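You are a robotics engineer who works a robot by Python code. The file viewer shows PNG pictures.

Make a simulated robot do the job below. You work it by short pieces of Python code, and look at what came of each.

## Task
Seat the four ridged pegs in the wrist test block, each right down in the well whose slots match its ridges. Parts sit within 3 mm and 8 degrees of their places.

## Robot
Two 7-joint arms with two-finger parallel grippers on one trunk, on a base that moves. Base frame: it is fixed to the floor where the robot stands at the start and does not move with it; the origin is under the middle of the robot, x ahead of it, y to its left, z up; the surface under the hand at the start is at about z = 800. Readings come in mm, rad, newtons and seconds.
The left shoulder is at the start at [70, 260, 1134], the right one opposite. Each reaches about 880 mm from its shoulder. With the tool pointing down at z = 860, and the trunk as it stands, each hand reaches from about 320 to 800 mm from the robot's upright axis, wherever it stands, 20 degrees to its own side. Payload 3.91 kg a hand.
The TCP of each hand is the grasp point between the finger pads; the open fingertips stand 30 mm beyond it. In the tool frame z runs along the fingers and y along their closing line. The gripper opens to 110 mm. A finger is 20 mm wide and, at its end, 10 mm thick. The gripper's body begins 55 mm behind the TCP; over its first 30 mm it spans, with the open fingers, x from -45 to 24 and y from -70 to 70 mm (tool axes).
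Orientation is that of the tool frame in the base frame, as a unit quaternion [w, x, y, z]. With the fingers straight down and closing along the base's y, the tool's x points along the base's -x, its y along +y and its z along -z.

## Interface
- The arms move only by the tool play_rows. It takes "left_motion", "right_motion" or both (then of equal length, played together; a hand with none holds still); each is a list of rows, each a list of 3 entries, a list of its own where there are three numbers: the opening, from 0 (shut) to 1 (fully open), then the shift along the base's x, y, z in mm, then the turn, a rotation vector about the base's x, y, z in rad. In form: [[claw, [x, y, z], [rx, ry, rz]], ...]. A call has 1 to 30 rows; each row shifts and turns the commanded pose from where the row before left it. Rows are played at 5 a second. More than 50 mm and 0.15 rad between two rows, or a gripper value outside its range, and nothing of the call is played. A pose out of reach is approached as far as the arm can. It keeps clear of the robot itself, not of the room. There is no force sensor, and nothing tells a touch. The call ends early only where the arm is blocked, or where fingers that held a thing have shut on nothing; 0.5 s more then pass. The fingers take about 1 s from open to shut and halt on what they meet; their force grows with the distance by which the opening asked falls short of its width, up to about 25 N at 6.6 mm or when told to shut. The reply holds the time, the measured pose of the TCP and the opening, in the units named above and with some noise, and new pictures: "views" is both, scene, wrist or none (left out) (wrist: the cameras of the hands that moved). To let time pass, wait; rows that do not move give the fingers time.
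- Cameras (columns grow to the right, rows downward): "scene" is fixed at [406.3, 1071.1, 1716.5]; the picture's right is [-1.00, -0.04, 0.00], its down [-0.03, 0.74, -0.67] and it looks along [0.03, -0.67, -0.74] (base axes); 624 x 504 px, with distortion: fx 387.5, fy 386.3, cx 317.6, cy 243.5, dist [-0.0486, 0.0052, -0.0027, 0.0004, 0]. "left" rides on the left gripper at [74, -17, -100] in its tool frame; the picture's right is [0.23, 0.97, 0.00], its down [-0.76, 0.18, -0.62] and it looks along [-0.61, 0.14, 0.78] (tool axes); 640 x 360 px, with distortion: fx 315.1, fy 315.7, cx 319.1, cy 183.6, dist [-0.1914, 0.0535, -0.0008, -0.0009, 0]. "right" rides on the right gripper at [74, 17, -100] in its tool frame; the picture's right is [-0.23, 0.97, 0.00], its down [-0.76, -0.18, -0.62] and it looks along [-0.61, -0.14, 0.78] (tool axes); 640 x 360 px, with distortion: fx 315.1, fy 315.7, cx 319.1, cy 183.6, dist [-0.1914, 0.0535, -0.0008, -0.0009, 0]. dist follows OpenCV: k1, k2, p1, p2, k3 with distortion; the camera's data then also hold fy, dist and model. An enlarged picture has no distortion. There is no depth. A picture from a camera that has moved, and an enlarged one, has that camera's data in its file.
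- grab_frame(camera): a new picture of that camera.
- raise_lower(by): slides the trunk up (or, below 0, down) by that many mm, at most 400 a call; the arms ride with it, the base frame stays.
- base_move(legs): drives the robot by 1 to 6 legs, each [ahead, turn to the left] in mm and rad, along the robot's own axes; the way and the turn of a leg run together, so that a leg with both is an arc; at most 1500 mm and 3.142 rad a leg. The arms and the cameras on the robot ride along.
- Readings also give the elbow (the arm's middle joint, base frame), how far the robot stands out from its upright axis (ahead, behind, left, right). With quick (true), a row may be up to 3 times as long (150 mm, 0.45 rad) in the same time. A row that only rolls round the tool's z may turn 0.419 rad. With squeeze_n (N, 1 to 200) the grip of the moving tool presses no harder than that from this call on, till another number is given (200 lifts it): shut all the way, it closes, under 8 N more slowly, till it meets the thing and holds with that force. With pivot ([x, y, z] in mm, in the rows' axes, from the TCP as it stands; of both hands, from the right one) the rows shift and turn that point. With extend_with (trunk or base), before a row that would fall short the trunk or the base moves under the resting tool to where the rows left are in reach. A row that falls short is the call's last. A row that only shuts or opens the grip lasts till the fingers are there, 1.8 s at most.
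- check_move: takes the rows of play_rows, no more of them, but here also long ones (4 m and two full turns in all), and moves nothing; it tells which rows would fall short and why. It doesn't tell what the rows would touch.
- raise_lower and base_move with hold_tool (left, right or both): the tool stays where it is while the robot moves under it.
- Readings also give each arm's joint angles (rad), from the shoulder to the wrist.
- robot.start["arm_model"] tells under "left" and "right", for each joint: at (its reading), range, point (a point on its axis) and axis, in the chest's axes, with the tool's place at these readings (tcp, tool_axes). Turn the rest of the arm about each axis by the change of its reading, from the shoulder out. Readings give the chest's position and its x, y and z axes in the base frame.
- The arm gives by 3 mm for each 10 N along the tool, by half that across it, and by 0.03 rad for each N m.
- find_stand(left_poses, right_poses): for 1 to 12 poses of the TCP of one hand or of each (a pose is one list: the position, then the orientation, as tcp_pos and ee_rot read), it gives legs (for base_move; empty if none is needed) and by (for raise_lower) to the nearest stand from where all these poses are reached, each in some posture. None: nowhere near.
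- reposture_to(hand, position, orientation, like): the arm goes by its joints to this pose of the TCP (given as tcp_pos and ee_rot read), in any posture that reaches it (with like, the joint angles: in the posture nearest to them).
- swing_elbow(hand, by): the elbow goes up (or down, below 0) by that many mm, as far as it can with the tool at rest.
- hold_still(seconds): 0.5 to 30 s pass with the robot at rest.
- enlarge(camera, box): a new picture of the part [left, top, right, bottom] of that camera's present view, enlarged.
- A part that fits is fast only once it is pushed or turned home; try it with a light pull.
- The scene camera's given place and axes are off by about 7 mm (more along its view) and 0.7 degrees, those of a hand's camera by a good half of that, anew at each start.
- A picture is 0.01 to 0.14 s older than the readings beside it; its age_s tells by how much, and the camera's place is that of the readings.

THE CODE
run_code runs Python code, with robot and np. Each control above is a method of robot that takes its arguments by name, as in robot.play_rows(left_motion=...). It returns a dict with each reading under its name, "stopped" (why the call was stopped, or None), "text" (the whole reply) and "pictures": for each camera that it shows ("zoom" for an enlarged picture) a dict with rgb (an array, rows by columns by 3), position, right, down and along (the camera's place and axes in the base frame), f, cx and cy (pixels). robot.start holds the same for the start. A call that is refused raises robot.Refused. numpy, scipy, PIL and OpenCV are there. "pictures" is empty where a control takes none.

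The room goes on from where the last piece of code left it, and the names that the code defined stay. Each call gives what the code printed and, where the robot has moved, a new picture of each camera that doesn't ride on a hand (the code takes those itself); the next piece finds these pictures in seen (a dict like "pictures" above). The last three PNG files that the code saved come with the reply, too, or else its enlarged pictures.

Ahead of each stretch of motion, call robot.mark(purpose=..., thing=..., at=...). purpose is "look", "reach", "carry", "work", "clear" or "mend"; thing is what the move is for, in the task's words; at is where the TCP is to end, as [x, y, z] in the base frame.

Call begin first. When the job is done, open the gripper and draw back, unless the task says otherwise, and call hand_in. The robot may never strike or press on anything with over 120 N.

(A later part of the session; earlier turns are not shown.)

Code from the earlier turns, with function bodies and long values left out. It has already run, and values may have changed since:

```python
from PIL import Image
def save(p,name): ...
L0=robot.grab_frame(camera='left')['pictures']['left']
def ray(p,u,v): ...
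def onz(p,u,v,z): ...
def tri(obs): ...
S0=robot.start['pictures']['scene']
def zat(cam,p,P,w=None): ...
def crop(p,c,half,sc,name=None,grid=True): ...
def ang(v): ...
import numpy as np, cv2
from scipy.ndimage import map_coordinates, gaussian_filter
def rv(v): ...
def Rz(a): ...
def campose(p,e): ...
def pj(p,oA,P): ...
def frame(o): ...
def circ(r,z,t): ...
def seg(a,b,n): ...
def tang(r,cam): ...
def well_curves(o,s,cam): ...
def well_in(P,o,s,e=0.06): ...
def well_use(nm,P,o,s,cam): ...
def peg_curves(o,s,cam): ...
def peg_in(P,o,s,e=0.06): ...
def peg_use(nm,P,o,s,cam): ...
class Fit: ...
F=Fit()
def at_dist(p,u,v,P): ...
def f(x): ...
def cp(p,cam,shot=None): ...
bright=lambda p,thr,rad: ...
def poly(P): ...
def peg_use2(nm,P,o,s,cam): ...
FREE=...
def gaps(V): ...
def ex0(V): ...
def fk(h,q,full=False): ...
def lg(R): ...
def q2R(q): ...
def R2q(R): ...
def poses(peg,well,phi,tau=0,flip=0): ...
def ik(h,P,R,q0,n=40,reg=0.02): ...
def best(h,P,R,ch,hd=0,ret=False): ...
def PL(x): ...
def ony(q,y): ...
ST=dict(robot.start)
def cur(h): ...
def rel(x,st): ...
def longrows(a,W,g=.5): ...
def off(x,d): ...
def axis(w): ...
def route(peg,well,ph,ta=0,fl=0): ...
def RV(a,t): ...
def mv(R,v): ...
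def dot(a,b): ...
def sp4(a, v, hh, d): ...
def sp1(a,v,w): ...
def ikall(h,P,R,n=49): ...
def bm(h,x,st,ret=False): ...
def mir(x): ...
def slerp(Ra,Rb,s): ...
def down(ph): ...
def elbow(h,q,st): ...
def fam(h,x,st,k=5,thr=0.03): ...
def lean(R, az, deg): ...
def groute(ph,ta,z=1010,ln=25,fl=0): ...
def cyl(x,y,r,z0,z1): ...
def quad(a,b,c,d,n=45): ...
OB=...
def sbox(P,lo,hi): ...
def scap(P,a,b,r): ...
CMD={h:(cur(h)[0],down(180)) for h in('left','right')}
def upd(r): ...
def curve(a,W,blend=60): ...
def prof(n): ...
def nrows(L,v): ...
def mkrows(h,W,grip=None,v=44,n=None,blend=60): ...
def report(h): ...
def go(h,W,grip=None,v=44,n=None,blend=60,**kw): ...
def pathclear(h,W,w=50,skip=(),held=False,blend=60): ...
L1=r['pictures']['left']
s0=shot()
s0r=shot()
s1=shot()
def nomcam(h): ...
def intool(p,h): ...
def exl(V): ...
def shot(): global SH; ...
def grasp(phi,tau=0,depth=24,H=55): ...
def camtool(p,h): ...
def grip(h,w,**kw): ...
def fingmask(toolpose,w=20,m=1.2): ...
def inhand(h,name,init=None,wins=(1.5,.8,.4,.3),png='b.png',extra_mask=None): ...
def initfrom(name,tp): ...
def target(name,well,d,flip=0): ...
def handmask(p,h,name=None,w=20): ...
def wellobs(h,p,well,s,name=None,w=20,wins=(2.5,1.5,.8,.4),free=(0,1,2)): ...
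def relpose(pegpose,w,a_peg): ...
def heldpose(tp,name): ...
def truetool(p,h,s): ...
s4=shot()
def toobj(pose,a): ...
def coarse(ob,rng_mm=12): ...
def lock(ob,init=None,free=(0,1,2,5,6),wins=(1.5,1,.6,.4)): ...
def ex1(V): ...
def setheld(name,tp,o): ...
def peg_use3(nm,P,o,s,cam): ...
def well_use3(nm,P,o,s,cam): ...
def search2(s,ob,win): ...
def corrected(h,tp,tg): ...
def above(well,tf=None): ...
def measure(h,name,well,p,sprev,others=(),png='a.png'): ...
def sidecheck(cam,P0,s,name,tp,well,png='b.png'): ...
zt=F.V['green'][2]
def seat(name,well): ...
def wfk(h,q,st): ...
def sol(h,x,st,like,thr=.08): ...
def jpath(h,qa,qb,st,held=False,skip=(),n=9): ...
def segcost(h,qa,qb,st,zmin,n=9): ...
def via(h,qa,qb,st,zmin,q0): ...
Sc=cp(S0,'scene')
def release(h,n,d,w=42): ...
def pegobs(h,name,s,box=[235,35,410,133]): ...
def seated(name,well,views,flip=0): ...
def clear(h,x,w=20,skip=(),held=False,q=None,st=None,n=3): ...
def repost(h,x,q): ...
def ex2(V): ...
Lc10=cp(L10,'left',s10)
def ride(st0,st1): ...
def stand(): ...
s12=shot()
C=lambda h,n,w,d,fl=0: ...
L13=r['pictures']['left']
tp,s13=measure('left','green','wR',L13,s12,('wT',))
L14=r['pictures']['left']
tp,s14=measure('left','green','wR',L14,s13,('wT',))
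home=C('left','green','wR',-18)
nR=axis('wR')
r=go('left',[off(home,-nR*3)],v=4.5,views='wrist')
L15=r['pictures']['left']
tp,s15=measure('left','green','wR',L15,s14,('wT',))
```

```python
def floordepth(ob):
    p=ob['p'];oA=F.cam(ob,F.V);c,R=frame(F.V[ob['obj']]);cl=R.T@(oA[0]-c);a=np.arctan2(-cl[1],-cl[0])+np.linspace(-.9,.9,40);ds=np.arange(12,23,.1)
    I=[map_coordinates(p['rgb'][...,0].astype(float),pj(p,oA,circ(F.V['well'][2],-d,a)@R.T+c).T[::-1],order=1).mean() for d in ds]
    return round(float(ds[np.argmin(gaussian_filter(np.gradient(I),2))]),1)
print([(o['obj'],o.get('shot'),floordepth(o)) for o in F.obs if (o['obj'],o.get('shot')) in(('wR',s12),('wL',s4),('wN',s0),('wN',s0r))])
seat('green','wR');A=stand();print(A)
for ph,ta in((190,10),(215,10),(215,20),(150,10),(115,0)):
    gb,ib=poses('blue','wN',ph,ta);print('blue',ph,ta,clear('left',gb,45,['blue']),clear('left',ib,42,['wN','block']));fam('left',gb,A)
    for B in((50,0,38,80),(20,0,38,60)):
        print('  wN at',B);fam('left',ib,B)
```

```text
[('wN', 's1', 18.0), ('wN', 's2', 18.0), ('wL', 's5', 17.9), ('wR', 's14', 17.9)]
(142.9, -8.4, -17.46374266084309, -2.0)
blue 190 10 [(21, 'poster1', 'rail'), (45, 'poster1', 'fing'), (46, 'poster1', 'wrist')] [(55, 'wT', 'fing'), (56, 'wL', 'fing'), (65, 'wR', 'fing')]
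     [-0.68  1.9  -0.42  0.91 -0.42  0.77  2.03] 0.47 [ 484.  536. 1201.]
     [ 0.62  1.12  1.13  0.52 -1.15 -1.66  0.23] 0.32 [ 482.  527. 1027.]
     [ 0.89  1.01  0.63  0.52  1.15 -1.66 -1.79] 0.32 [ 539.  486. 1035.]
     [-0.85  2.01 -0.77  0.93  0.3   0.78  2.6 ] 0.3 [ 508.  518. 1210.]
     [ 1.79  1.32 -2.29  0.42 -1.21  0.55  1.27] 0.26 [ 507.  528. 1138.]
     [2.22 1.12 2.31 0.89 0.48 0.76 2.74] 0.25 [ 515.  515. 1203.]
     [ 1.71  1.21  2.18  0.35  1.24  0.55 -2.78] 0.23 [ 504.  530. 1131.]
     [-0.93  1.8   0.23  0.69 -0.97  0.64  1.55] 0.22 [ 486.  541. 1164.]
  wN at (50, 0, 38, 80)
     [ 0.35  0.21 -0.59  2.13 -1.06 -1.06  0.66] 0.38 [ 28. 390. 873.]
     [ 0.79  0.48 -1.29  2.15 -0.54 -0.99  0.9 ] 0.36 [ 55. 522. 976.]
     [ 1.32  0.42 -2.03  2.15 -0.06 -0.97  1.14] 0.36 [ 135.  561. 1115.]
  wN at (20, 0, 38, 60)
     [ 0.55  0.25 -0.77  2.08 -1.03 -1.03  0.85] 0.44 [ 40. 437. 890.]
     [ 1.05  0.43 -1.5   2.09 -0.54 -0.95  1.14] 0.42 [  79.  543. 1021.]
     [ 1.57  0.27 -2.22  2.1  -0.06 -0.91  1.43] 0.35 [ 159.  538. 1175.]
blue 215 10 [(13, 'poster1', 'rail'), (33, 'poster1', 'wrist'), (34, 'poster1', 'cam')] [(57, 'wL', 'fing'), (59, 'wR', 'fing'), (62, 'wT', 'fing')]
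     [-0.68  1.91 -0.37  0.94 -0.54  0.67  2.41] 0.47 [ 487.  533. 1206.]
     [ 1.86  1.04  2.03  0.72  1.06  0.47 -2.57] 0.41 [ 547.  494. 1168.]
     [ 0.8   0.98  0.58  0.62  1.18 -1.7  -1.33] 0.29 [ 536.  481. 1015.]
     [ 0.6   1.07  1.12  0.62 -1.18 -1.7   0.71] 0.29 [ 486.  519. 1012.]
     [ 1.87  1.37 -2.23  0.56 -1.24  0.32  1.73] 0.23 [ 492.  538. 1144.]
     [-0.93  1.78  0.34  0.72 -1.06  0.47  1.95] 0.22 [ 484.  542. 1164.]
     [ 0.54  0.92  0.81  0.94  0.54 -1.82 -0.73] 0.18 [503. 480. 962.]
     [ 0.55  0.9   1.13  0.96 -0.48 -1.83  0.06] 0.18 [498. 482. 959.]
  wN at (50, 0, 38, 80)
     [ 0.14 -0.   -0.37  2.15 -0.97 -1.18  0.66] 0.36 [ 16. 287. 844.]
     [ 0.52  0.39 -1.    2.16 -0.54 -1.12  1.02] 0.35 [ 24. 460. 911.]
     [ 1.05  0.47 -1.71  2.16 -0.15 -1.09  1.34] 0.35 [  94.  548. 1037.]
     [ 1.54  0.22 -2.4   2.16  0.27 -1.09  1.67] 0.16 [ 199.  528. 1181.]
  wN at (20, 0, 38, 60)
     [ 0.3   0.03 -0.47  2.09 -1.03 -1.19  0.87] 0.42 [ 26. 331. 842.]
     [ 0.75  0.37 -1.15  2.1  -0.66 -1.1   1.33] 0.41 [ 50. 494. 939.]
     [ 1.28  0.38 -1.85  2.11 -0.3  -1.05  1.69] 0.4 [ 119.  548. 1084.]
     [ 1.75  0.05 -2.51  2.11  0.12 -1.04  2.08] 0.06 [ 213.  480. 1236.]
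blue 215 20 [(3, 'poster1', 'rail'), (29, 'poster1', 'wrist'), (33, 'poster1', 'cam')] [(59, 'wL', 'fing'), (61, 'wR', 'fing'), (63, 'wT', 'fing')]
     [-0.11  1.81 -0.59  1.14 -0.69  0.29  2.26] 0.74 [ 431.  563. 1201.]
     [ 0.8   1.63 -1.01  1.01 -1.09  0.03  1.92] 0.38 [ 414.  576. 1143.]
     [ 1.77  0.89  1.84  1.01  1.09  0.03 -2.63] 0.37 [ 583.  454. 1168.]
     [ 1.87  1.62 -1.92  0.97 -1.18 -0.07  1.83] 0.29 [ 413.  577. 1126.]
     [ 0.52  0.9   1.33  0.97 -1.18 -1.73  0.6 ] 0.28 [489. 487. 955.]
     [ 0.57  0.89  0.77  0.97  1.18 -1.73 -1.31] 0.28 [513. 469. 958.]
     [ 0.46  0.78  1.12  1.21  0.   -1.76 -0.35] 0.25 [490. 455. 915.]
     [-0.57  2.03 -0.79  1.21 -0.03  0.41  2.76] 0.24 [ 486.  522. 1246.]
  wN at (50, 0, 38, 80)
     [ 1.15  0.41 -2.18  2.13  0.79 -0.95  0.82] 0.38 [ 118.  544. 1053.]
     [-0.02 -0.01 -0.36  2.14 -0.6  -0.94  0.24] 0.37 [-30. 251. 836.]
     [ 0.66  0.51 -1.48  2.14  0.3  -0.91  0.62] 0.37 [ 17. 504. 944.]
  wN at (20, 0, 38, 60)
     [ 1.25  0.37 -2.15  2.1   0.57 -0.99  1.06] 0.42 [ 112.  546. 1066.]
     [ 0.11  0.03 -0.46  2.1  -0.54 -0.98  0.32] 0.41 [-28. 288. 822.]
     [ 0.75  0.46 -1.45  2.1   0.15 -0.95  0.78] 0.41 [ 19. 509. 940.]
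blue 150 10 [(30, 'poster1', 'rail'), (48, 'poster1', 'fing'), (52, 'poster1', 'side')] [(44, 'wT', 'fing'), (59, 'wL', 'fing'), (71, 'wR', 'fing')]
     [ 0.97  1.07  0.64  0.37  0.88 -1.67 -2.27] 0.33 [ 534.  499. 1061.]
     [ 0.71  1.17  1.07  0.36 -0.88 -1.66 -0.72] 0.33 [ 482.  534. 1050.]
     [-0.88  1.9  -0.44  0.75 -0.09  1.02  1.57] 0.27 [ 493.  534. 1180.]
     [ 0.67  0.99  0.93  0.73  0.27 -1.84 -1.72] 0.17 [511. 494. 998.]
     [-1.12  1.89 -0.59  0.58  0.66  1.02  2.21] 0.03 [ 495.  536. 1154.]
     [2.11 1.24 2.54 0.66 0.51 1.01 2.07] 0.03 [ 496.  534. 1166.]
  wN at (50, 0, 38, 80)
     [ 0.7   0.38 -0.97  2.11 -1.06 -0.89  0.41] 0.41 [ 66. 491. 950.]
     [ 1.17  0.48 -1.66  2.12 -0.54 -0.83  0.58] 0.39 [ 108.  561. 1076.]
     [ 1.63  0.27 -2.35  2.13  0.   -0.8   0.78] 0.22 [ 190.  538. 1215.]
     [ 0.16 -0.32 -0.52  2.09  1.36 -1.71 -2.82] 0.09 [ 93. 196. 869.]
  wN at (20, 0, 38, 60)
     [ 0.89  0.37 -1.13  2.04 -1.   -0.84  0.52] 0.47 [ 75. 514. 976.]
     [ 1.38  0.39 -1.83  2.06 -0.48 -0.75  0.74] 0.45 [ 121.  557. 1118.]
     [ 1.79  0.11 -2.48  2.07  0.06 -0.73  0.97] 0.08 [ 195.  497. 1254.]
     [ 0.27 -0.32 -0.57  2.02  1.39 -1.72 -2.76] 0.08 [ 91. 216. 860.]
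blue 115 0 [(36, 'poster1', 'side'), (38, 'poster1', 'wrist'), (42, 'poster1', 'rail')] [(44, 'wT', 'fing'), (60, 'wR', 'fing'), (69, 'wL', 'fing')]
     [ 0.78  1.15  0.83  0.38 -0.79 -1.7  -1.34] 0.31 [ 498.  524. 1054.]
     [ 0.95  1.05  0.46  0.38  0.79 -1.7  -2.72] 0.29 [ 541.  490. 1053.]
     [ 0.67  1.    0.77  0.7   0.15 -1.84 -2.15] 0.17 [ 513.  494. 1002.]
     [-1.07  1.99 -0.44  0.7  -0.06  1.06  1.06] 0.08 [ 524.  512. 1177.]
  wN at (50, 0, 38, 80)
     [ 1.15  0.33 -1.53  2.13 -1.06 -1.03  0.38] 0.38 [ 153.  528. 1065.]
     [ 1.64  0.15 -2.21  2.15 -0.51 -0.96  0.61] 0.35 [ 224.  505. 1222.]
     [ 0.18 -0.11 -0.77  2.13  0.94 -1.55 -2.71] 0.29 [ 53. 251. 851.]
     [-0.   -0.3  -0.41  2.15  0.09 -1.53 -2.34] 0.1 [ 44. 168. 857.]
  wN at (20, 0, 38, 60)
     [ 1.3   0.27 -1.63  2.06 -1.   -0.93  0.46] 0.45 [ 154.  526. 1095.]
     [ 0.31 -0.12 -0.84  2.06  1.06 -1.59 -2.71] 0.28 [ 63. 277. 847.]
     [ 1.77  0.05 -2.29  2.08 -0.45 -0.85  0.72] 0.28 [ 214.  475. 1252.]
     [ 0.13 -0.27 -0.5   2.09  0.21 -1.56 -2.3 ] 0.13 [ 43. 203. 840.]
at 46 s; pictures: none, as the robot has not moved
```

```python
OB['table']=quad([170,-680,zt],[790,-700,zt],[862,1000,zt],[250,1000,zt],70)
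print('poster1 left edge',onz(Sc,247,358,zt),onz(cp(L0,'left',s0),369,178,zt),onz(Lc10,511,285,zt))
for ph,ta in((160,20),(170,20),(180,20),(170,25)):
    gb,ib=poses('blue','wN',ph,ta);print('blue',ph,ta,clear('left',gb,45,['blue','table']),clear('left',ib,42,['wN','block']));print('   ',sol('left',gb,A,[1.8,1.5,-2,.9,-1.2,0,1.2]),sol('left',off(gb,[-15,10,90]),A,[1.8,1.5,-2,.9,-1.2,0,1.2]),sol('left',ib,(40,0,38,70),[1.3,.4,-2,2.1,0,-1,1]))
gb,ib=poses('blue','wN',170,20)
q1=sol('left',off(home,nR*50+[0,0,70]),A,ST['left_joint angles'],.12)
q3=sol('left',off(gb,[-40,15,110]),A,[1.8,1.5,-2,.9,-1.2,0,1.2],.12)
q2=np.array([2.0,1.35,-1.6,2.25,-1.25,.7,1.0])
jpath('left',q1,q2,A,skip=['table']);jpath('left',q2,q3,A,skip=['table'])
Wb=[off(home,nR*52),wfk('left',q1,A)]+[wfk('left',q1+(q2-q1)*s,A) for s in(.33,.66,1)]+[wfk('left',q2+(q3-q2)*s,A) for s in(.5,1)]+[off(gb,[-10,2,48])]
print(robot.check_move(left_motion=longrows(CMD['left'],Wb+[gb]))['text'],len(mkrows('left',Wb)[0]))
```

```text
poster1 left edge [611.729 643.31  801.79 ] [611.024 649.742 801.79 ] [621.406 648.429 801.79 ]
blue 160 20 [(31, 'poster1', 'rail'), (48, 'poster1', 'fing'), (60, 'poster1', 'side')] [(44, 'table', 'fing'), (46, 'wT', 'fing'), (56, 'wL', 'fing')]
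    [ 1.844  1.4   -2.407  0.453 -1.057  0.794  0.8  ] [-0.164  1.907 -0.717  0.855 -0.544  0.966  1.335] [ 1.383  0.484 -2.068  2.079  0.015 -0.605  0.594]
blue 170 20 [(29, 'poster1', 'rail'), (48, 'poster1', 'fing'), (63, 'poster1', 'side')] [(46, 'table', 'fing'), (47, 'table', 'cam'), (48, 'wT', 'fing')]
    [ 1.795  1.479 -2.059  0.541 -1.178  0.477  0.869] [-0.038  1.889 -0.673  0.898 -0.74   0.809  1.366] [ 1.321  0.498 -2.044  2.093  0.091 -0.664  0.658]
blue 180 20 [(26, 'poster1', 'rail'), (47, 'poster1', 'fing'), (58, 'poster1', 'wrist')] [(37, 'table', 'cam'), (49, 'table', 'fing'), (51, 'wT', 'fing')]
    [ 1.765  1.559 -1.897  0.707 -1.178  0.274  1.086] [ 0.105  1.847 -0.6    0.911 -0.952  0.616  1.39 ] [ 1.251  0.508 -2.01   2.105  0.166 -0.726  0.712]
blue 170 25 [(29, 'poster1', 'rail'), (48, 'poster1', 'fing'), (64, 'poster1', 'side')] [(35, 'table', 'cam'), (46, 'table', 'fing'), (48, 'wT', 'fing')]
    [ 1.75   1.581 -1.923  0.683 -1.118  0.421  0.906] [ 0.255  1.826 -0.726  0.884 -0.906  0.696  1.201] [ 1.272  0.535 -2.03   2.062  0.166 -0.541  0.567]
from [ 2.2  -0.17 -2.18  2.37 -1.3   0.77  0.26] to [ 2.    1.35 -1.6   2.25 -1.25  0.7   1.  ]
   [500. 119. 979.] [ 0.05  0.81 -0.59] dev 0 W [ 490.  -34. 1091.] [(67, 'green', 'fing'), (94, 'poster2', 'cam')]
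   [501. 114. 975.] [-0.09  0.69 -0.71] dev 7 W [ 517.  -18. 1111.] [(73, 'green', 'fing'), (85, 'poster2', 'cam')]
   [505. 110. 976.] [-0.21  0.55 -0.81] dev 12 W [ 545.    6. 1130.] [(75, 'poster2', 'cam'), (78, 'green', 'fing')]
   [514. 108. 981.] [-0.31  0.37 -0.88] dev 18 W [ 572.   38. 1147.] [(67, 'poster2', 'cam'), (80, 'green', 'fing')]
   [526. 111. 988.] [-0.37  0.17 -0.91] dev 24 W [ 597.   78. 1162.] [(61, 'poster2', 'cam'), (83, 'green', 'fing')]
   [542. 120. 998.] [-0.39 -0.03 -0.92] dev 28 W [ 617.  125. 1172.] [(56, 'poster1', 'cam'), (68, 'poster2', 'cam')]
   [ 559.  137. 1008.] [-0.38 -0.22 -0.9 ] dev 26 W [ 630.  179. 1179.] [(52, 'poster1', 'cam'), (92, 'poster2', 'rail')]
   [ 575.  163. 1019.] [-0.32 -0.4  -0.86] dev 17 W [ 635.  239. 1182.] [(61, 'poster1', 'cam'), (84, 'poster2', 'rail')]
   [ 589.  197. 1028.] [-0.22 -0.55 -0.81] dev 0 W [ 630.  301. 1182.] [(66, 'poster1', 'rail'), (76, 'poster1', 'cam')]
from [ 2.    1.35 -1.6   2.25 -1.25  0.7   1.  ] to [ 0.15  1.91 -0.75  0.91 -0.89  0.78  1.24]
   [ 589.  197. 1028.] [-0.22 -0.55 -0.81] dev 0 W [ 630.  301. 1182.] [(66, 'poster1', 'rail'), (76, 'poster1', 'cam')]
   [ 625.  220. 1007.] [-0.2  -0.66 -0.72] dev 38 W [ 663.  345. 1145.] [(21, 'poster1', 'rail'), (34, 'poster1', 'fing')]
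   [659. 263. 978.] [-0.12 -0.73 -0.67] dev 75 W [ 682.  402. 1105.] [(-13, 'poster1', 'rail'), (-5, 'poster1', 'fing')]
   [683. 327. 944.] [-0.01 -0.75 -0.66] dev 104 W [ 685.  469. 1070.] [(-23, 'poster1', 'rail'), (-7, 'poster1', 'side')]
   [693. 407. 914.] [ 0.11 -0.71 -0.7 ] dev 120 W [ 673.  542. 1047.] [(-22, 'poster1', 'rail'), (-12, 'poster1', 'side')]
   [690. 498. 897.] [ 0.21 -0.61 -0.77] dev 119 W [ 650.  613. 1042.] [(-22, 'poster1', 'rail'), (-11, 'poster1', 'side')]
   [678. 591. 899.] [ 0.28 -0.46 -0.84] dev 97 W [ 624.  678. 1059.] [(-9, 'poster1', 'fing'), (-7, 'poster1', 'rail')]
   [664. 678. 925.] [ 0.32 -0.27 -0.91] dev 56 W [ 602.  729. 1097.] [(-5, 'poster1', 'fing'), (37, 'poster1', 'side')]
   [657. 751. 972.] [ 0.34 -0.06 -0.94] dev 0 W [ 593.  762. 1150.] [(72, 'poster1', 'fing'), (87, 'poster1', 'rail')]
every row is in reach 38
at 46 s; pictures: scene
```

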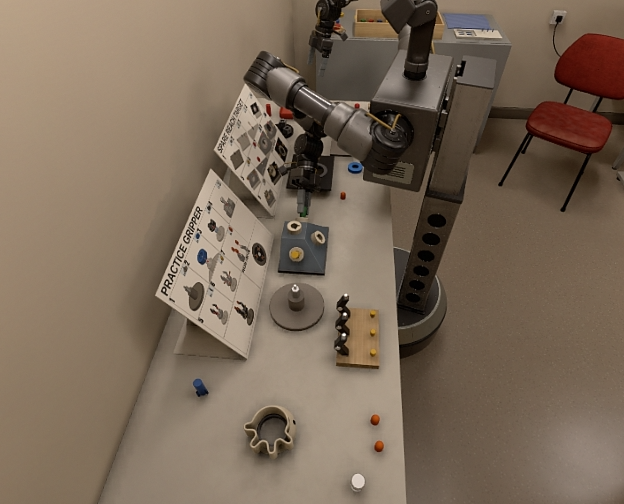

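```python
gb,ib=poses('blue','wN',168,15)
def tool(ph,d):
    d=np.array(d,float);d/=np.linalg.norm(d);v=np.cross([0,0,-1],d);return rv(v/(np.linalg.norm(v)+1e-9)*np.arccos(-d[2]))@down(ph)
Wb1=[off(home,nR*52),(np.array([505,122,985.]),tool(350,[-.12,.62,-.77])),(np.array([530,170,1010.]),tool(45,[-.42,0,-.9])),(np.array([545,300,1025.]),tool(95,[-.27,-.3,-.9]))]
Wb2=[(np.array([550,540,1020.]),tool(140,[0,-.15,-1])),(np.array([590,735,975.]),gb[1]),off(gb,[-12,3,50])]
for W in(Wb1+Wb2,):
    print(robot.check_move(left_motion=longrows(CMD['left'],W+[gb,off(gb,[-20,10,70])]))['text'],len(mkrows('left',W,blend=50)[0]))
    print([bm('left',x,A) for x in W])
    at,L=curve(CMD['left'],W,50);print([(round(f,2),)+clear('left',at(f),42,['table','wR'])[0] for f in np.linspace(0,1,30).tolist()])
print(clear('left',gb,42,['table','blue']),clear('left',ib,42,['wN','block']))
Lc1=cp(L1,'left',s1);print('door foot',onz(Lc1,520,63,0),onz(Lc1,638,33,0),'table end',onz(Lc1,514,60,zt))
```

```text
left hand would fall short: row 4, 5, 6, 7, 8, 9 (row 4: joint 3, 5 at its end (1 is at the shoulder); short by 3.0 mm and 0.017 rad; another posture of the arm reaches the last pose; with extend_with the robot looks for a place from which the rows are in reach) 35
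[0.17, 0.14, 0.16, 0.22, 0.49, 0.53, 0.71]
[(0.0, 9, 'green', 'fing'), (0.03, 23, 'green', 'fing'), (0.07, 44, 'green', 'fing'), (0.1, 60, 'green', 'fing'), (0.14, 73, 'green', 'fing'), (0.17, 77, 'green', 'fing'), (0.21, 78, 'green', 'fing'), (0.24, 79, 'green', 'fing'), (0.28, 81, 'green', 'fing'), (0.31, 78, 'poster1', 'cam'), (0.34, 82, 'poster1', 'cam'), (0.38, 90, 'poster1', 'cam'), (0.41, 96, 'green', 'fing'), (0.45, 92, 'wT', 'fing'), (0.48, 88, 'wT', 'fing'), (0.52, 87, 'wT', 'fing'), (0.55, 90, 'wT', 'fing'), (0.59, 98, 'wT', 'fing'), (0.62, 103, 'yellow', 'fing'), (0.66, 104, 'yellow', 'fing'), (0.69, 109, 'spindle', 'fing'), (0.72, 93, 'spindle', 'fing'), (0.76, 87, 'spindle', 'fing'), (0.79, 93, 'spindle', 'fing'), (0.83, 98, 'poster1', 'fing'), (0.86, 90, 'poster1', 'fing'), (0.9, 93, 'poster1', 'fing'), (0.93, 76, 'poster1', 'fing'), (0.97, 55, 'poster1', 'fing'), (1.0, 29, 'blue', 'fing')]
[(28, 'poster1', 'rail'), (49, 'poster1', 'fing'), (61, 'poster1', 'side')] [(45, 'table', 'fing'), (47, 'wT', 'fing'), (55, 'wL', 'fing')]
door foot [-207.693 1250.849    0.   ] [-621.518 1261.233    0.   ] table end [242.253 861.566 801.79 ]
at 46 s; pictures: scene
```

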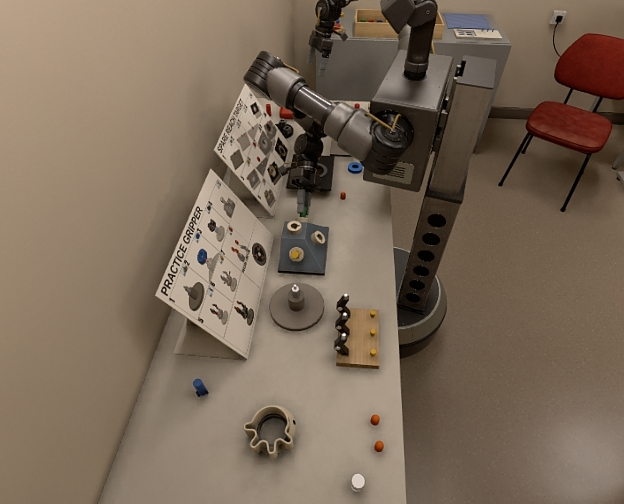

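```python
q1=np.array([2.2,-.15,-2.18,2.36,-1.28,.77,.28]);q2=np.array([2.0,1.4,-1.6,2.32,-1.27,.68,.9]);q2b=np.array([1.6,1.95,-1.2,2.25,-1.27,.66,1.1]);q2c=np.array([.75,2.15,-.85,1.65,-1.12,.65,1.2])
jpath('left',q2,q2b,A,skip=['table'],n=4);jpath('left',q2b,q2c,A,skip=['table'],n=5)
Wb1=[off(home,nR*52),wfk('left',q1,A)]+[wfk('left',q1+(q2-q1)*s,A) for s in(.33,.66,1)]+[wfk('left',q2b,A)]
Wb2=[wfk('left',q2c,A),(np.array([590,735,975.]),gb[1]),off(gb,[-12,3,50])]
W=Wb1+Wb2
print(robot.check_move(left_motion=longrows(CMD['left'],W+[gb,off(gb,[-20,10,70])]))['text'],len(mkrows('left',W,blend=50)[0]))
at,L=curve(CMD['left'],W,50);print([(round(f,2),)+clear('left',at(f),42,['table','wR'])[0] for f in np.linspace(0,1,30).tolist()])
```

```text
from [ 2.    1.4  -1.6   2.32 -1.27  0.68  0.9 ] to [ 1.6   1.95 -1.2   2.25 -1.27  0.66  1.1 ]
   [ 571.  211. 1015.] [-0.21 -0.52 -0.83] dev 0 W [ 611.  310. 1173.] [(78, 'poster1', 'rail'), (80, 'poster1', 'cam')]
   [ 574.  251. 1010.] [-0.11 -0.62 -0.78] dev 8 W [ 596.  368. 1158.] [(75, 'poster1', 'rail'), (81, 'poster1', 'fing')]
   [ 570.  303. 1008.] [ 0.01 -0.65 -0.76] dev 10 W [ 568.  427. 1152.] [(83, 'poster1', 'fing'), (84, 'wT', 'fing')]
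   [ 556.  361. 1013.] [ 0.15 -0.62 -0.77] dev 0 W [ 527.  480. 1159.] [(92, 'yellow', 'fing'), (98, 'poster1', 'fing')]
from [ 1.6   1.95 -1.2   2.25 -1.27  0.66  1.1 ] to [ 0.75  2.15 -0.85  1.65 -1.12  0.65  1.2 ]
   [ 556.  361. 1013.] [ 0.15 -0.62 -0.77] dev 0 W [ 527.  480. 1159.] [(92, 'yellow', 'fing'), (98, 'poster1', 'fing')]
   [ 571.  413. 1012.] [ 0.21 -0.58 -0.79] dev 11 W [ 532.  523. 1161.] [(85, 'poster1', 'fing'), (98, 'yellow', 'fing')]
   [ 583.  470. 1015.] [ 0.26 -0.5  -0.82] dev 16 W [ 534.  566. 1172.] [(77, 'poster1', 'fing'), (105, 'poster1', 'rail')]
   [ 591.  530. 1027.] [ 0.3  -0.39 -0.87] dev 13 W [ 535.  604. 1192.] [(77, 'poster1', 'fing'), (112, 'poster1', 'rail')]
   [ 600.  587. 1048.] [ 0.32 -0.25 -0.91] dev 0 W [ 539.  635. 1222.] [(84, 'poster1', 'fing'), (124, 'poster1', 'rail')]
every row is in reach 38
[(0.0, 9, 'green', 'fing'), (0.03, 25, 'green', 'fing'), (0.07, 60, 'green', 'fing'), (0.1, 72, 'green', 'fing'), (0.14, 75, 'green', 'fing'), (0.17, 72, 'poster2', 'cam'), (0.21, 67, 'poster2', 'cam'), (0.24, 63, 'poster2', 'cam'), (0.28, 60, 'poster2', 'cam'), (0.31, 57, 'poster1', 'cam'), (0.34, 51, 'poster1', 'cam'), (0.38, 55, 'poster1', 'cam'), (0.41, 60, 'poster1', 'cam'), (0.45, 68, 'poster1', 'cam'), (0.48, 79, 'poster1', 'cam'), (0.52, 82, 'poster1', 'rail'), (0.55, 87, 'poster1', 'rail'), (0.59, 87, 'wT', 'fing'), (0.62, 93, 'wT', 'fing'), (0.66, 93, 'yellow', 'fing'), (0.69, 94, 'poster1', 'fing'), (0.72, 90, 'poster1', 'fing'), (0.76, 87, 'poster1', 'fing'), (0.79, 84, 'poster1', 'fing'), (0.83, 82, 'poster1', 'fing'), (0.86, 78, 'poster1', 'fing'), (0.9, 88, 'poster1', 'fing'), (0.93, 79, 'poster1', 'fing'), (0.97, 57, 'poster1', 'fing'), (1.0, 29, 'blue', 'fing')]
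at 46 s; pictures: scene
```

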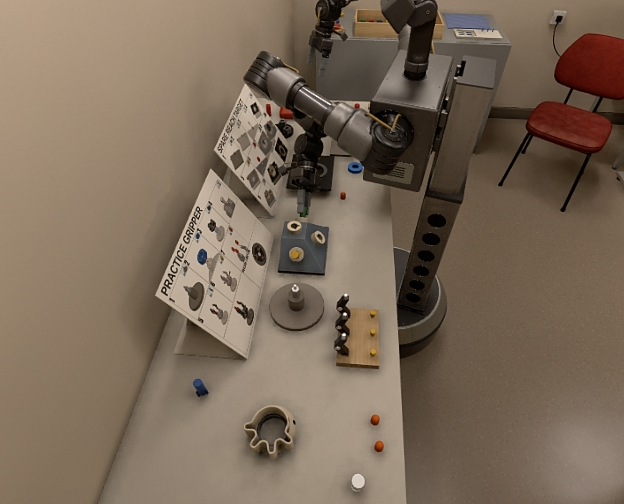

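```python
robot.mark(purpose='clear',thing='green ridged peg',at=Wb1[1][0].tolist())
release('left',nR,3.3)
r=go('left',Wb1[:2],blend=20,v=36,views='wrist');L16=r['pictures']['left']
s16=shot();del FREE[s16];F.V[s16]=F.V[s12].copy();F.prior[s16]=(F.V[s12].copy(),np.array([3,3,3,.2,.2,.2]))
F.solve({s16:None},[wellobs('left',L16,'wT',s16,None,42)[0]],wins=(-5,.5,.3),quiet=True)
Image.fromarray(np.hstack(seated('green','wR',[('left',L16,s16),('scene',S0,None)]))).save('b.png')
W=Wb1[2:]+Wb2;print(len(mkrows('left',W,blend=50,v=49)[0]))
```

```text
left t 46.8 tcp [502.7 159.1 879.8] err [ 1.03 -0.51 -0.44] [-0.02 -0.02  0.29] grip 41.7 q [1.909, -0.173, -2.382, 2.358, -1.269, 0.471, 0.389] chest [142.6, -5.6, 1133.3] stopped None
left t 48.5 tcp [500.7 117.  977.1] err [ 2.1  -0.51  0.69] [ 0.18  0.03 -0.01] grip 41.7 q [2.201, -0.157, -2.187, 2.347, -1.283, 0.773, 0.265] chest [142.6, -6.4, 1134.9] stopped None
lock wT [521.42 264.94 894.72  -0.04  -0.01 182.74 112.74] [-0.09  0.55 -0.14  0.    0.    0.    0.  ] 287
green in wR foot, tilt, turn: [  0.32  -0.05 -16.99] [-0.43 -2.28] -1.31
32
at 48 s; pictures: scene, b.png
```

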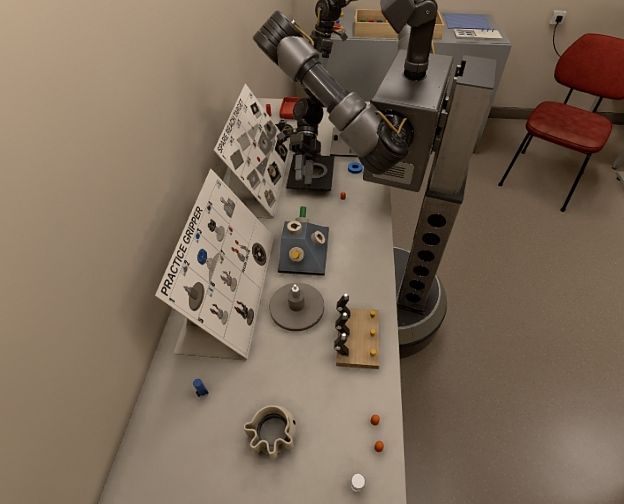

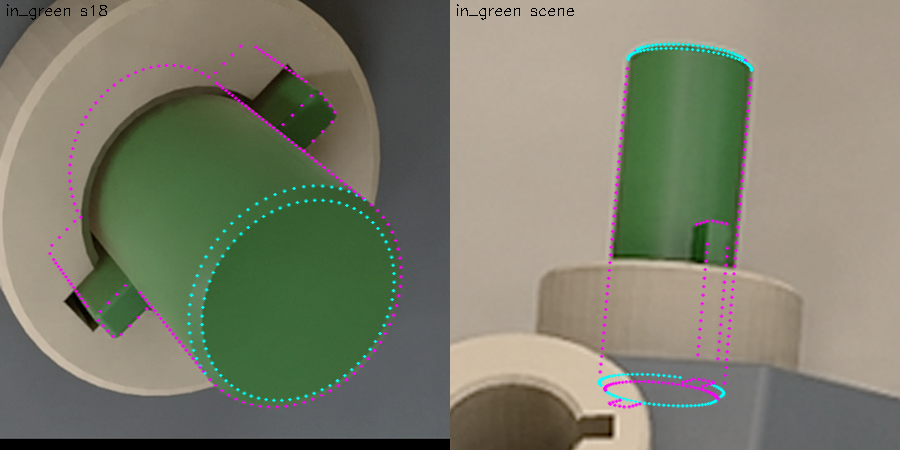

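```python
W=Wb1[2:]+[off(Wb2[0],[-5,0,-20]),(np.array([610,738,965.]),gb[1])];print(len(mkrows('left',W,blend=50,v=48)[0]),min(pathclear('left',W,42,['table'],blend=50),key=lambda c:c[1]))
robot.mark(purpose='reach',thing='blue ridged peg',at=gb[0].tolist())
r=go('left',W,blend=50,n=30,views='wrist')
if r: L17=r['pictures']['left'];save(L17,'a.png')
```

```text
31 (0.36, 54, 'poster1', 'cam')
left t 55.0 tcp [609.8 736.5 966.3] err [-0.2 -1.5  1.3] [-0.18 -0.12  0.05] grip 41.7 q [0.539, 1.904, -0.88, 1.028, -1.204, 0.553, 1.042] chest [142.7, -6.2, 1135.1] stopped None
at 55 s; pictures: scene, a.png
```

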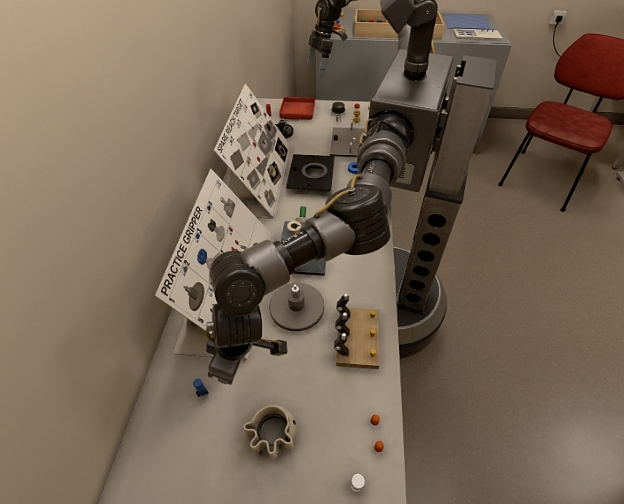

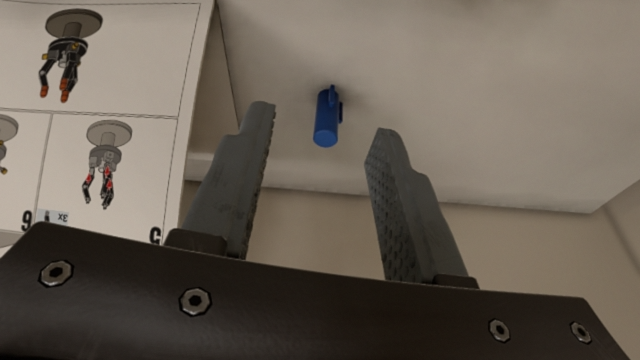

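```python
s17=shot();F.prior[s17]=(np.zeros(6),np.array([4,4,4,.4,.4,.4]));oB2,im=pegobs('left','blue',s17,[255,76,400,157])
F.obs.append(oB2);F.solve(FREE,wins=(-30,-3,.4,.3),extra=ex2,quiet=True)
for k in('left','peg','blue',s17):print(k,F.V[k].round(2))
Lc=cp(L17,'left',s17);o,d1=ray(Lc,214,1);_,d2=ray(Lc,178,222);n=np.cross(d1,d2);E=[]
for q in((247,358),(156,293)):
    a,d=ray(Sc,*q);E.append(a+d*((o-a)@n)/(d@n))
print('poster edge',E)
o,d1=ray(Lc,214,1);print([ (lambda o,d:(o+d*((609+(o[2]-802)*.555-o[0])/(d[0]-.555*d[2]))).round())(*ray(Lc,*q)) for q in((214,1),(193,110),(178,222))])
tp=truetool(L17,'left',s17);gb,ib=poses('blue','wN',168,15);print(tp[0]-CMD['left'][0],clear('left',gb,42,['table','blue']))
Image.fromarray(im).save('b.png')
```

```text
lock blue [702.69 733.74 802.36   0.     0.    60.7  165.72] [-0.2  -1.13  0.5   0.    0.   -0.6  -0.62] 294
left [-2.12 -1.64 13.84  0.18 -0.24  0.18]
peg [ 9.91  0.97 54.89  1.84 14.8  25.62  0.13]
blue [702.87 734.75 801.9    0.     0.    61.15 166.22]
s19 [ 0.42  0.05  0.62 -0.06 -0.16  0.16]
poster edge [array([605.397, 656.456, 829.765]), array([ 744.598,  656.875, 1095.488])]
[array([613., 649., 809.]), array([654., 648., 884.]), array([690., 647., 947.])]
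[ 0.687 -1.767  1.495] [(28, 'poster1', 'rail'), (49, 'poster1', 'fing'), (61, 'poster1', 'side')]
at 55 s; pictures: b.png
```

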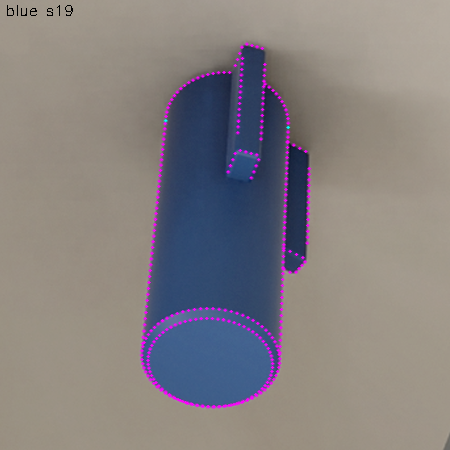

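```python
gc=corrected('left',tp,gb);gc=off(gc,[0,-.5,.8])
W=[off(gc,-gc[1][:,2]*45),gc];print(min(pathclear('left',W,42,['table','blue'],blend=22),key=lambda c:c[1]))
r=go('left',W,grip=38,v=24,blend=22,views='wrist');L18=r['pictures']['left'];save(L18,'a.png')
s18=shot();del FREE[s18];F.V[s18]=F.V[s17].copy();oB3,im=pegobs('left','blue',s18,[195,58,445,199])
tp=truetool(L18,'left',s18);setheld('blue',tp,oB3['fit']);print(F.V['h_blue'],'grip point',frame(F.V['h_blue'])[0]+frame(F.V['h_blue'])[1][:,2]*43)
Image.fromarray(im).save('b.png')
```

```text
(0.93, 29, 'poster1', 'rail')
left t 57.2 tcp [696.3 737.2 862.4] err [-1.33  0.21  0.81] [0.15 0.04 0.03] grip 38.4 q [-0.634, 1.78, -0.183, 0.791, -0.703, 0.763, 1.346] chest [142.6, -6.2, 1135.1] stopped None
lock blue [701.19 735.8  801.31   0.     0.    60.68 165.71] [-1.68  1.05 -0.59  0.    0.   -0.46 -0.51] 264
[  10.351    1.305  -59.658    0.24   -14.82  -107.186   -2.164] grip point [ -0.647   1.127 -18.088]
at 57 s; pictures: scene, a.png, b.png
```

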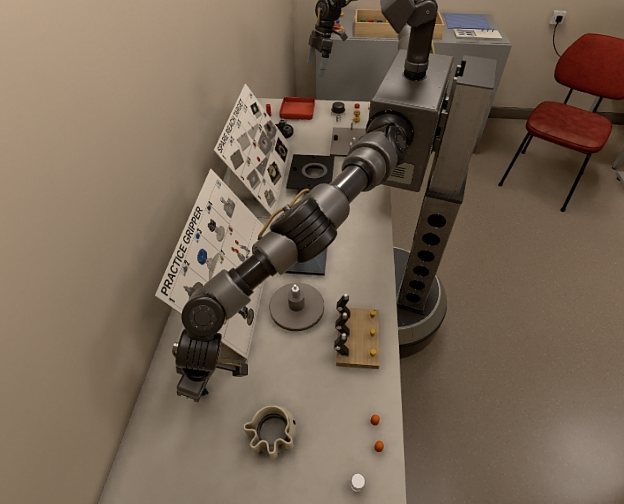

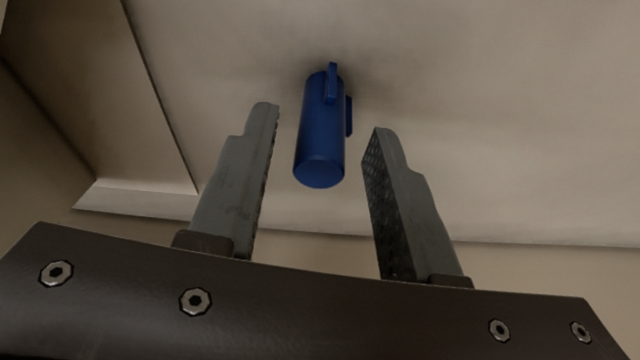

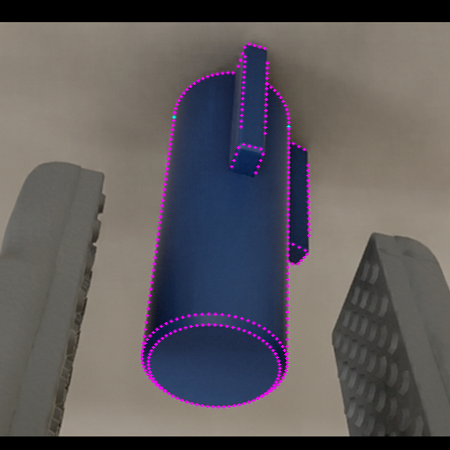

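```python
grip('left',0);del OB['blue'];A=stand()
gr,ir=poses('red','wT',210,10);nN=axis('wN')
print(clear('right',gr,42,['red','table']),clear('right',ir,42,['wT','block']))
for B in((60,-25,35,0),(60,-25,42,0),(30,-30,35,0),(30,-30,42,0),(0,-35,42,0),(60,-25,50,0),(100,-15,50,0),(142,-6,55,0),(142,-6,62,0),(142,-6,55,80),(142,-6,45,120)):
    print(B,'wN',[bm('left',off(ib,nN*d),B) for d in(0,60)],bm('left',ib,B,True)[1].round(2),'wT',[bm('right',off(ir,[0,0,d]),B) for d in(0,70)],bm('right',ir,B,True))
```

```text
left t 57.9 tcp [696.4 737.3 862. ] err [-1.23  0.31  0.41] [0.15 0.04 0.03] grip 18.4 q [-0.637, 1.78, -0.182, 0.789, -0.7, 0.764, 1.347] chest [142.6, -6.2, 1135.1] stopped None
[(30, 'tray', 'fing'), (46, 'wall', 'rail'), (46, 'wall', 'side')] [(45, 'wN', 'fing'), (59, 'wL', 'fing'), (59, 'wR', 'fing')]
(60, -25, 35, 0) wN [0.2, 0.03] [ 1.55  0.61 -2.    2.31 -0.24 -0.78  0.99] wT [0.24, 0.22] (0.24, array([ 1.983, -0.159, -2.174,  1.242, -1.208,  0.713, -0.862]))
(60, -25, 42, 0) wN [0.32, 0.13] [ 0.89  0.42 -0.99  2.19 -1.09 -0.73  0.88] wT [0.33, 0.32] (0.33, array([ 2.042,  0.012, -2.235,  1.468, -1.087,  0.672, -0.688]))
(30, -30, 35, 0) wN [0.31, 0.12] [ 0.83  0.48 -0.86  2.2  -1.15 -0.75  0.9 ] wT [0.21, 0.18] (0.21, array([ 1.968, -0.188, -2.262,  1.109, -1.208,  0.785, -0.973]))
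(30, -30, 42, 0) wN [0.43, 0.23] [ 0.93  0.39 -1.01  2.08 -1.03 -0.7   0.81] wT [0.31, 0.26] (0.31, array([ 2.01 ,  0.012, -2.253,  1.346, -1.148,  0.697, -0.819]))
(0, -35, 42, 0) wN [0.54, 0.35] [ 1.01  0.37 -1.12  1.97 -0.91 -0.65  0.76] wT [0.26, 0.2] (0.26, array([ 1.975, -0.001, -2.282,  1.201, -1.208,  0.732, -0.961]))
(60, -25, 50, 0) wN [0.45, 0.26] [ 0.99  0.31 -1.14  2.06 -0.97 -0.65  0.78] wT [0.33, 0.32] (0.33, array([ 2.071,  0.217, -2.24 ,  1.66 , -1.087,  0.588, -0.581]))
(100, -15, 50, 0) wN [0.31, 0.12] [ 0.88  0.32 -1.    2.21 -1.15 -0.71  0.86] wT [0.38, 0.38] (0.38, array([ 2.072,  0.214, -2.165,  1.784, -1.087,  0.541, -0.442]))
(142, -6, 55, 0) wN [0.23, 0.06] [ 0.86  0.3  -1.01  2.28 -1.21 -0.7   0.9 ] wT [0.41, 0.41] (0.41, array([ 2.112,  0.286, -2.157,  1.995, -1.027,  0.481, -0.22 ]))
(142, -6, 62, 0) wN [0.35, 0.16] [ 0.94  0.22 -1.13  2.17 -1.09 -0.63  0.79] wT [0.38, 0.38] (0.38, array([ 2.112,  0.459, -2.14 ,  2.126, -1.087,  0.427, -0.143]))
(142, -6, 55, 80) wN [0.39, 0.18] [ 0.54  0.3  -0.9   2.13 -1.03 -0.73  0.38] wT [0.39, 0.41] (0.39, array([ 1.918,  0.274, -2.176,  1.955, -1.027,  0.302, -0.242]))
(142, -6, 45, 120) wN [0.35, 0.13] [ 0.17  0.29 -0.51  2.17 -1.09 -0.78  0.12] wT [0.4, 0.42] (0.4, array([ 1.81 ,  0.041, -2.169,  1.712, -1.027,  0.321, -0.393]))
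at 58 s; pictures: scene
```

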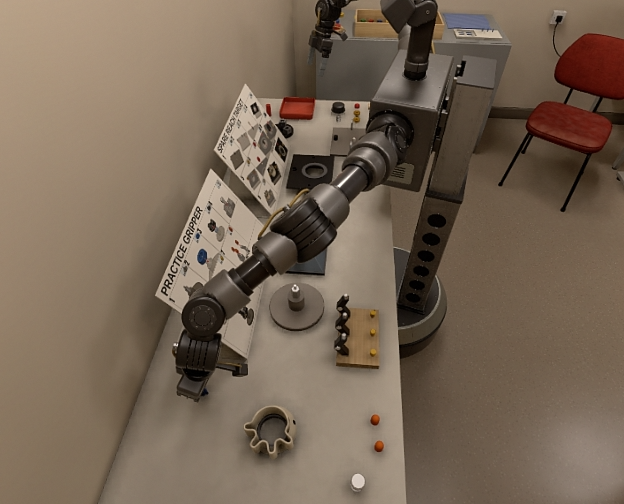

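```python
B=(56,-29,48,0)
def asnow(x,st):
    P,R=rel(x,st);s=stand();Bm=Rz(np.radians(s[2]));return Bm@P+[s[0],s[1],s[3]],Bm@R
qa=np.array([1.3,2.0,-1.35,1.6,-1.25,.35,1.1]);qb=np.array([1.6,1.5,-1.6,1.95,-1.0,.05,1.0]);qc=np.array([1.55,.85,-1.65,2.15,-.75,-.25,1.0])
xa=wfk('left',qa,A);print(xa[0],xa[1][:,2],'at B',[wfk('left',q,B)[0].round() for q in(qa,qb,qc)])
g0=CMD['left'];W1=[off(g0,[-8,3,45]),off(g0,[-75,10,105]),xa]
W2=[wfk('left',qb,B),wfk('left',qc,B),off(ib,nN*55+[0,0,15]),off(ib,nN*25),off(ib,-nN*5),off(ib,nN*60)]
print(robot.check_move(left_motion=longrows(g0,W1+[asnow(x,B) for x in W2]))['text'])
print(pathclear('left',W1,20,['table'],True,40))
jpath('left',qa,qb,B,True,n=4);jpath('left',qb,qc,B,True,n=5);jpath('left',qc,sol('left',W2[2],B,[1.4,.35,-1.6,2.2,-.6,-.5,1]),B,True,n=5)
```

```text
[581.232 616.871 922.166] [ 0.288 -0.218 -0.932] at B [array([-328.,  629.,  922.]), array([  9., 653., 911.]), array([292., 452., 914.])]
every row is in reach
[(0.0, 29, 'poster1', 'rail'), (0.07, 30, 'poster1', 'rail'), (0.14, 32, 'poster1', 'rail'), (0.21, 41, 'poster1', 'rail'), (0.29, 54, 'poster1', 'rail'), (0.36, 69, 'poster1', 'fing'), (0.43, 75, 'poster1', 'fing'), (0.5, 71, 'poster1', 'peg'), (0.57, 58, 'poster1', 'peg'), (0.64, 43, 'poster1', 'peg'), (0.71, 31, 'poster1', 'peg'), (0.79, 24, 'poster1', 'peg'), (0.86, 24, 'poster1', 'peg'), (0.93, 25, 'poster1', 'peg'), (1.0, 27, 'poster1', 'peg')]
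from [ 1.3   2.   -1.35  1.6  -1.25  0.35  1.1 ] to [ 1.6   1.5  -1.6   1.95 -1.    0.05  1.  ]
   [-328.  629.  922.] [ 0.32  0.17 -0.93] dev 0 W [-389.  596. 1099.] [(380, 'table', 'upper'), (481, 'egg', 'upper')]
   [-218.  659.  899.] [ 0.38  0.16 -0.91] dev 30 W [-289.  628. 1072.] [(380, 'table', 'upper'), (419, 'table', 'peg')]
   [-102.  668.  896.] [ 0.44  0.16 -0.88] dev 29 W [-186.  637. 1064.] [(301, 'table', 'peg'), (317, 'table', 'fing')]
   [  9. 653. 911.] [ 0.52  0.16 -0.84] dev 0 W [ -89.  623. 1070.] [(191, 'table', 'peg'), (218, 'table', 'fing')]
from [ 1.6   1.5  -1.6   1.95 -1.    0.05  1.  ] to [ 1.55  0.85 -1.65  2.15 -0.75 -0.25  1.  ]
   [  9. 653. 911.] [ 0.52  0.16 -0.84] dev 0 W [ -89.  623. 1070.] [(191, 'table', 'peg'), (218, 'table', 'fing')]
   [ 93. 627. 910.] [ 0.56  0.12 -0.82] dev 27 W [ -13.  604. 1066.] [(111, 'table', 'peg'), (143, 'rack', 'peg')]
   [170. 583. 910.] [ 0.6   0.06 -0.79] dev 36 W [  55.  571. 1061.] [(55, 'table', 'peg'), (64, 'rack', 'peg')]
   [238. 524. 911.] [ 0.65 -0.02 -0.76] dev 27 W [ 114.  527. 1056.] [(-2, 'rack', 'peg'), (42, 'rack', 'fing')]
   [292. 452. 914.] [ 0.68 -0.11 -0.72] dev 0 W [ 162.  473. 1052.] [(47, 'rack', 'fing'), (54, 'rack', 'peg')]
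from [ 1.55  0.85 -1.65  2.15 -0.75 -0.25  1.  ] to [ 1.49  0.47 -1.61  2.27 -0.66 -0.6   1.14]
   [292. 452. 914.] [ 0.68 -0.11 -0.72] dev 0 W [ 162.  473. 1052.] [(47, 'rack', 'fing'), (54, 'rack', 'peg')]
   [319. 413. 919.] [ 0.71 -0.13 -0.69] dev 8 W [ 185.  439. 1050.] [(64, 'rack', 'fing'), (64, 'table', 'peg')]
   [342. 371. 925.] [ 0.73 -0.16 -0.66] dev 11 W [ 202.  402. 1050.] [(63, 'block', 'peg'), (72, 'table', 'peg')]
   [360. 327. 932.] [ 0.76 -0.2  -0.62] dev 8 W [ 216.  365. 1050.] [(46, 'wN', 'peg'), (66, 'block', 'peg')]
   [373. 281. 942.] [ 0.78 -0.24 -0.57] dev 0 W [ 225.  327. 1051.] [(40, 'wN', 'peg'), (57, 'block', 'peg')]
at 58 s; pictures: scene
```

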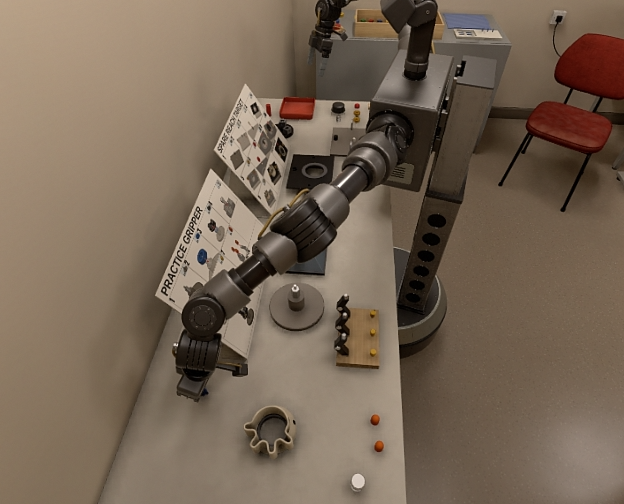

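```python
qa=np.array([.75,2.22,-.88,1.6,-1.1,.62,1.1]);qb=np.array([1.6,1.5,-1.35,2.0,-.8,.2,1.05]);qc=np.array([1.65,.85,-1.5,2.2,-.65,-.1,1.05])
xa=wfk('left',qa,A);print(xa[0],xa[1][:,2],'at B',[wfk('left',q,B)[0].round() for q in(qa,qb,qc)])
W1=[off(g0,[-8,3,45]),off(g0,[-75,8,110]),xa]
W2=[wfk('left',qb,B),wfk('left',qc,B),off(ib,nN*55+[0,0,15]),off(ib,nN*25),off(ib,-nN*5),off(ib,nN*60)]
chk=robot.check_move(left_motion=longrows(g0,W1+[asnow(x,B) for x in W2]))['text'];print(chk)
print(pathclear('left',W1,20,['table'],True,40))
at,L=curve(wfk('left',qa,B),W2[:3]);print(L,[(round(f,2),)+clear('left',at(f),20,[],True)[0] for f in np.linspace(0,1,16).tolist()])
def arc(st,d,a,s):
    h=np.radians(st[2]);c=d*s*np.sinc(a*s/2/np.pi);return (st[0]+c*np.cos(h+a*s/2),st[1]+c*np.sin(h+a*s/2),np.degrees(h+a*s),st[3])
print([clear('left',wfk('left',qa,arc(A,-95,1.143,s)),20,[],True,qa,arc(A,-95,1.143,s))[0] for s in np.linspace(0,1,14)])
```

```text
[ 583.305  631.449 1072.178] [ 0.371 -0.145 -0.917] at B [array([-341.,  637., 1072.]), array([  88.,  646., 1053.]), array([ 324.,  410., 1038.])]
every row is in reach
[(0.0, 29, 'poster1', 'rail'), (0.07, 30, 'poster1', 'rail'), (0.14, 33, 'poster1', 'rail'), (0.21, 44, 'poster1', 'rail'), (0.29, 59, 'poster1', 'rail'), (0.36, 71, 'poster1', 'fing'), (0.43, 77, 'poster1', 'fing'), (0.5, 75, 'poster1', 'peg'), (0.57, 70, 'poster1', 'peg'), (0.64, 65, 'poster1', 'peg'), (0.71, 64, 'poster1', 'peg'), (0.79, 68, 'poster1', 'peg'), (0.86, 75, 'poster1', 'peg'), (0.93, 85, 'poster1', 'peg'), (1.0, 95, 'poster1', 'peg')]
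920.8624586152907 [(0.0, 585, 'table', 'peg'), (0.07, 524, 'table', 'peg'), (0.13, 464, 'table', 'peg'), (0.2, 406, 'table', 'peg'), (0.27, 352, 'table', 'peg'), (0.33, 303, 'table', 'peg'), (0.4, 253, 'rack', 'peg'), (0.47, 206, 'rack', 'peg'), (0.53, 175, 'rack', 'peg'), (0.6, 150, 'rack', 'peg'), (0.67, 115, 'rack', 'peg'), (0.73, 101, 'rack', 'peg'), (0.8, 112, 'rack', 'peg'), (0.87, 136, 'yellow', 'peg'), (0.93, 83, 'wN', 'peg'), (1.0, 40, 'wN', 'peg')]
[(95, 'poster1', 'peg'), (152, 'poster1', 'peg'), (127, 'rack', 'peg'), (114, 'rack', 'peg'), (132, 'rack', 'peg'), (174, 'rack', 'peg'), (205, 'egg', 'peg'), (243, 'table', 'peg'), (288, 'table', 'peg'), (316, 'table', 'upper'), (332, 'table', 'upper'), (347, 'table', 'upper'), (364, 'table', 'upper'), (380, 'table', 'upper')]
at 58 s; pictures: scene
```

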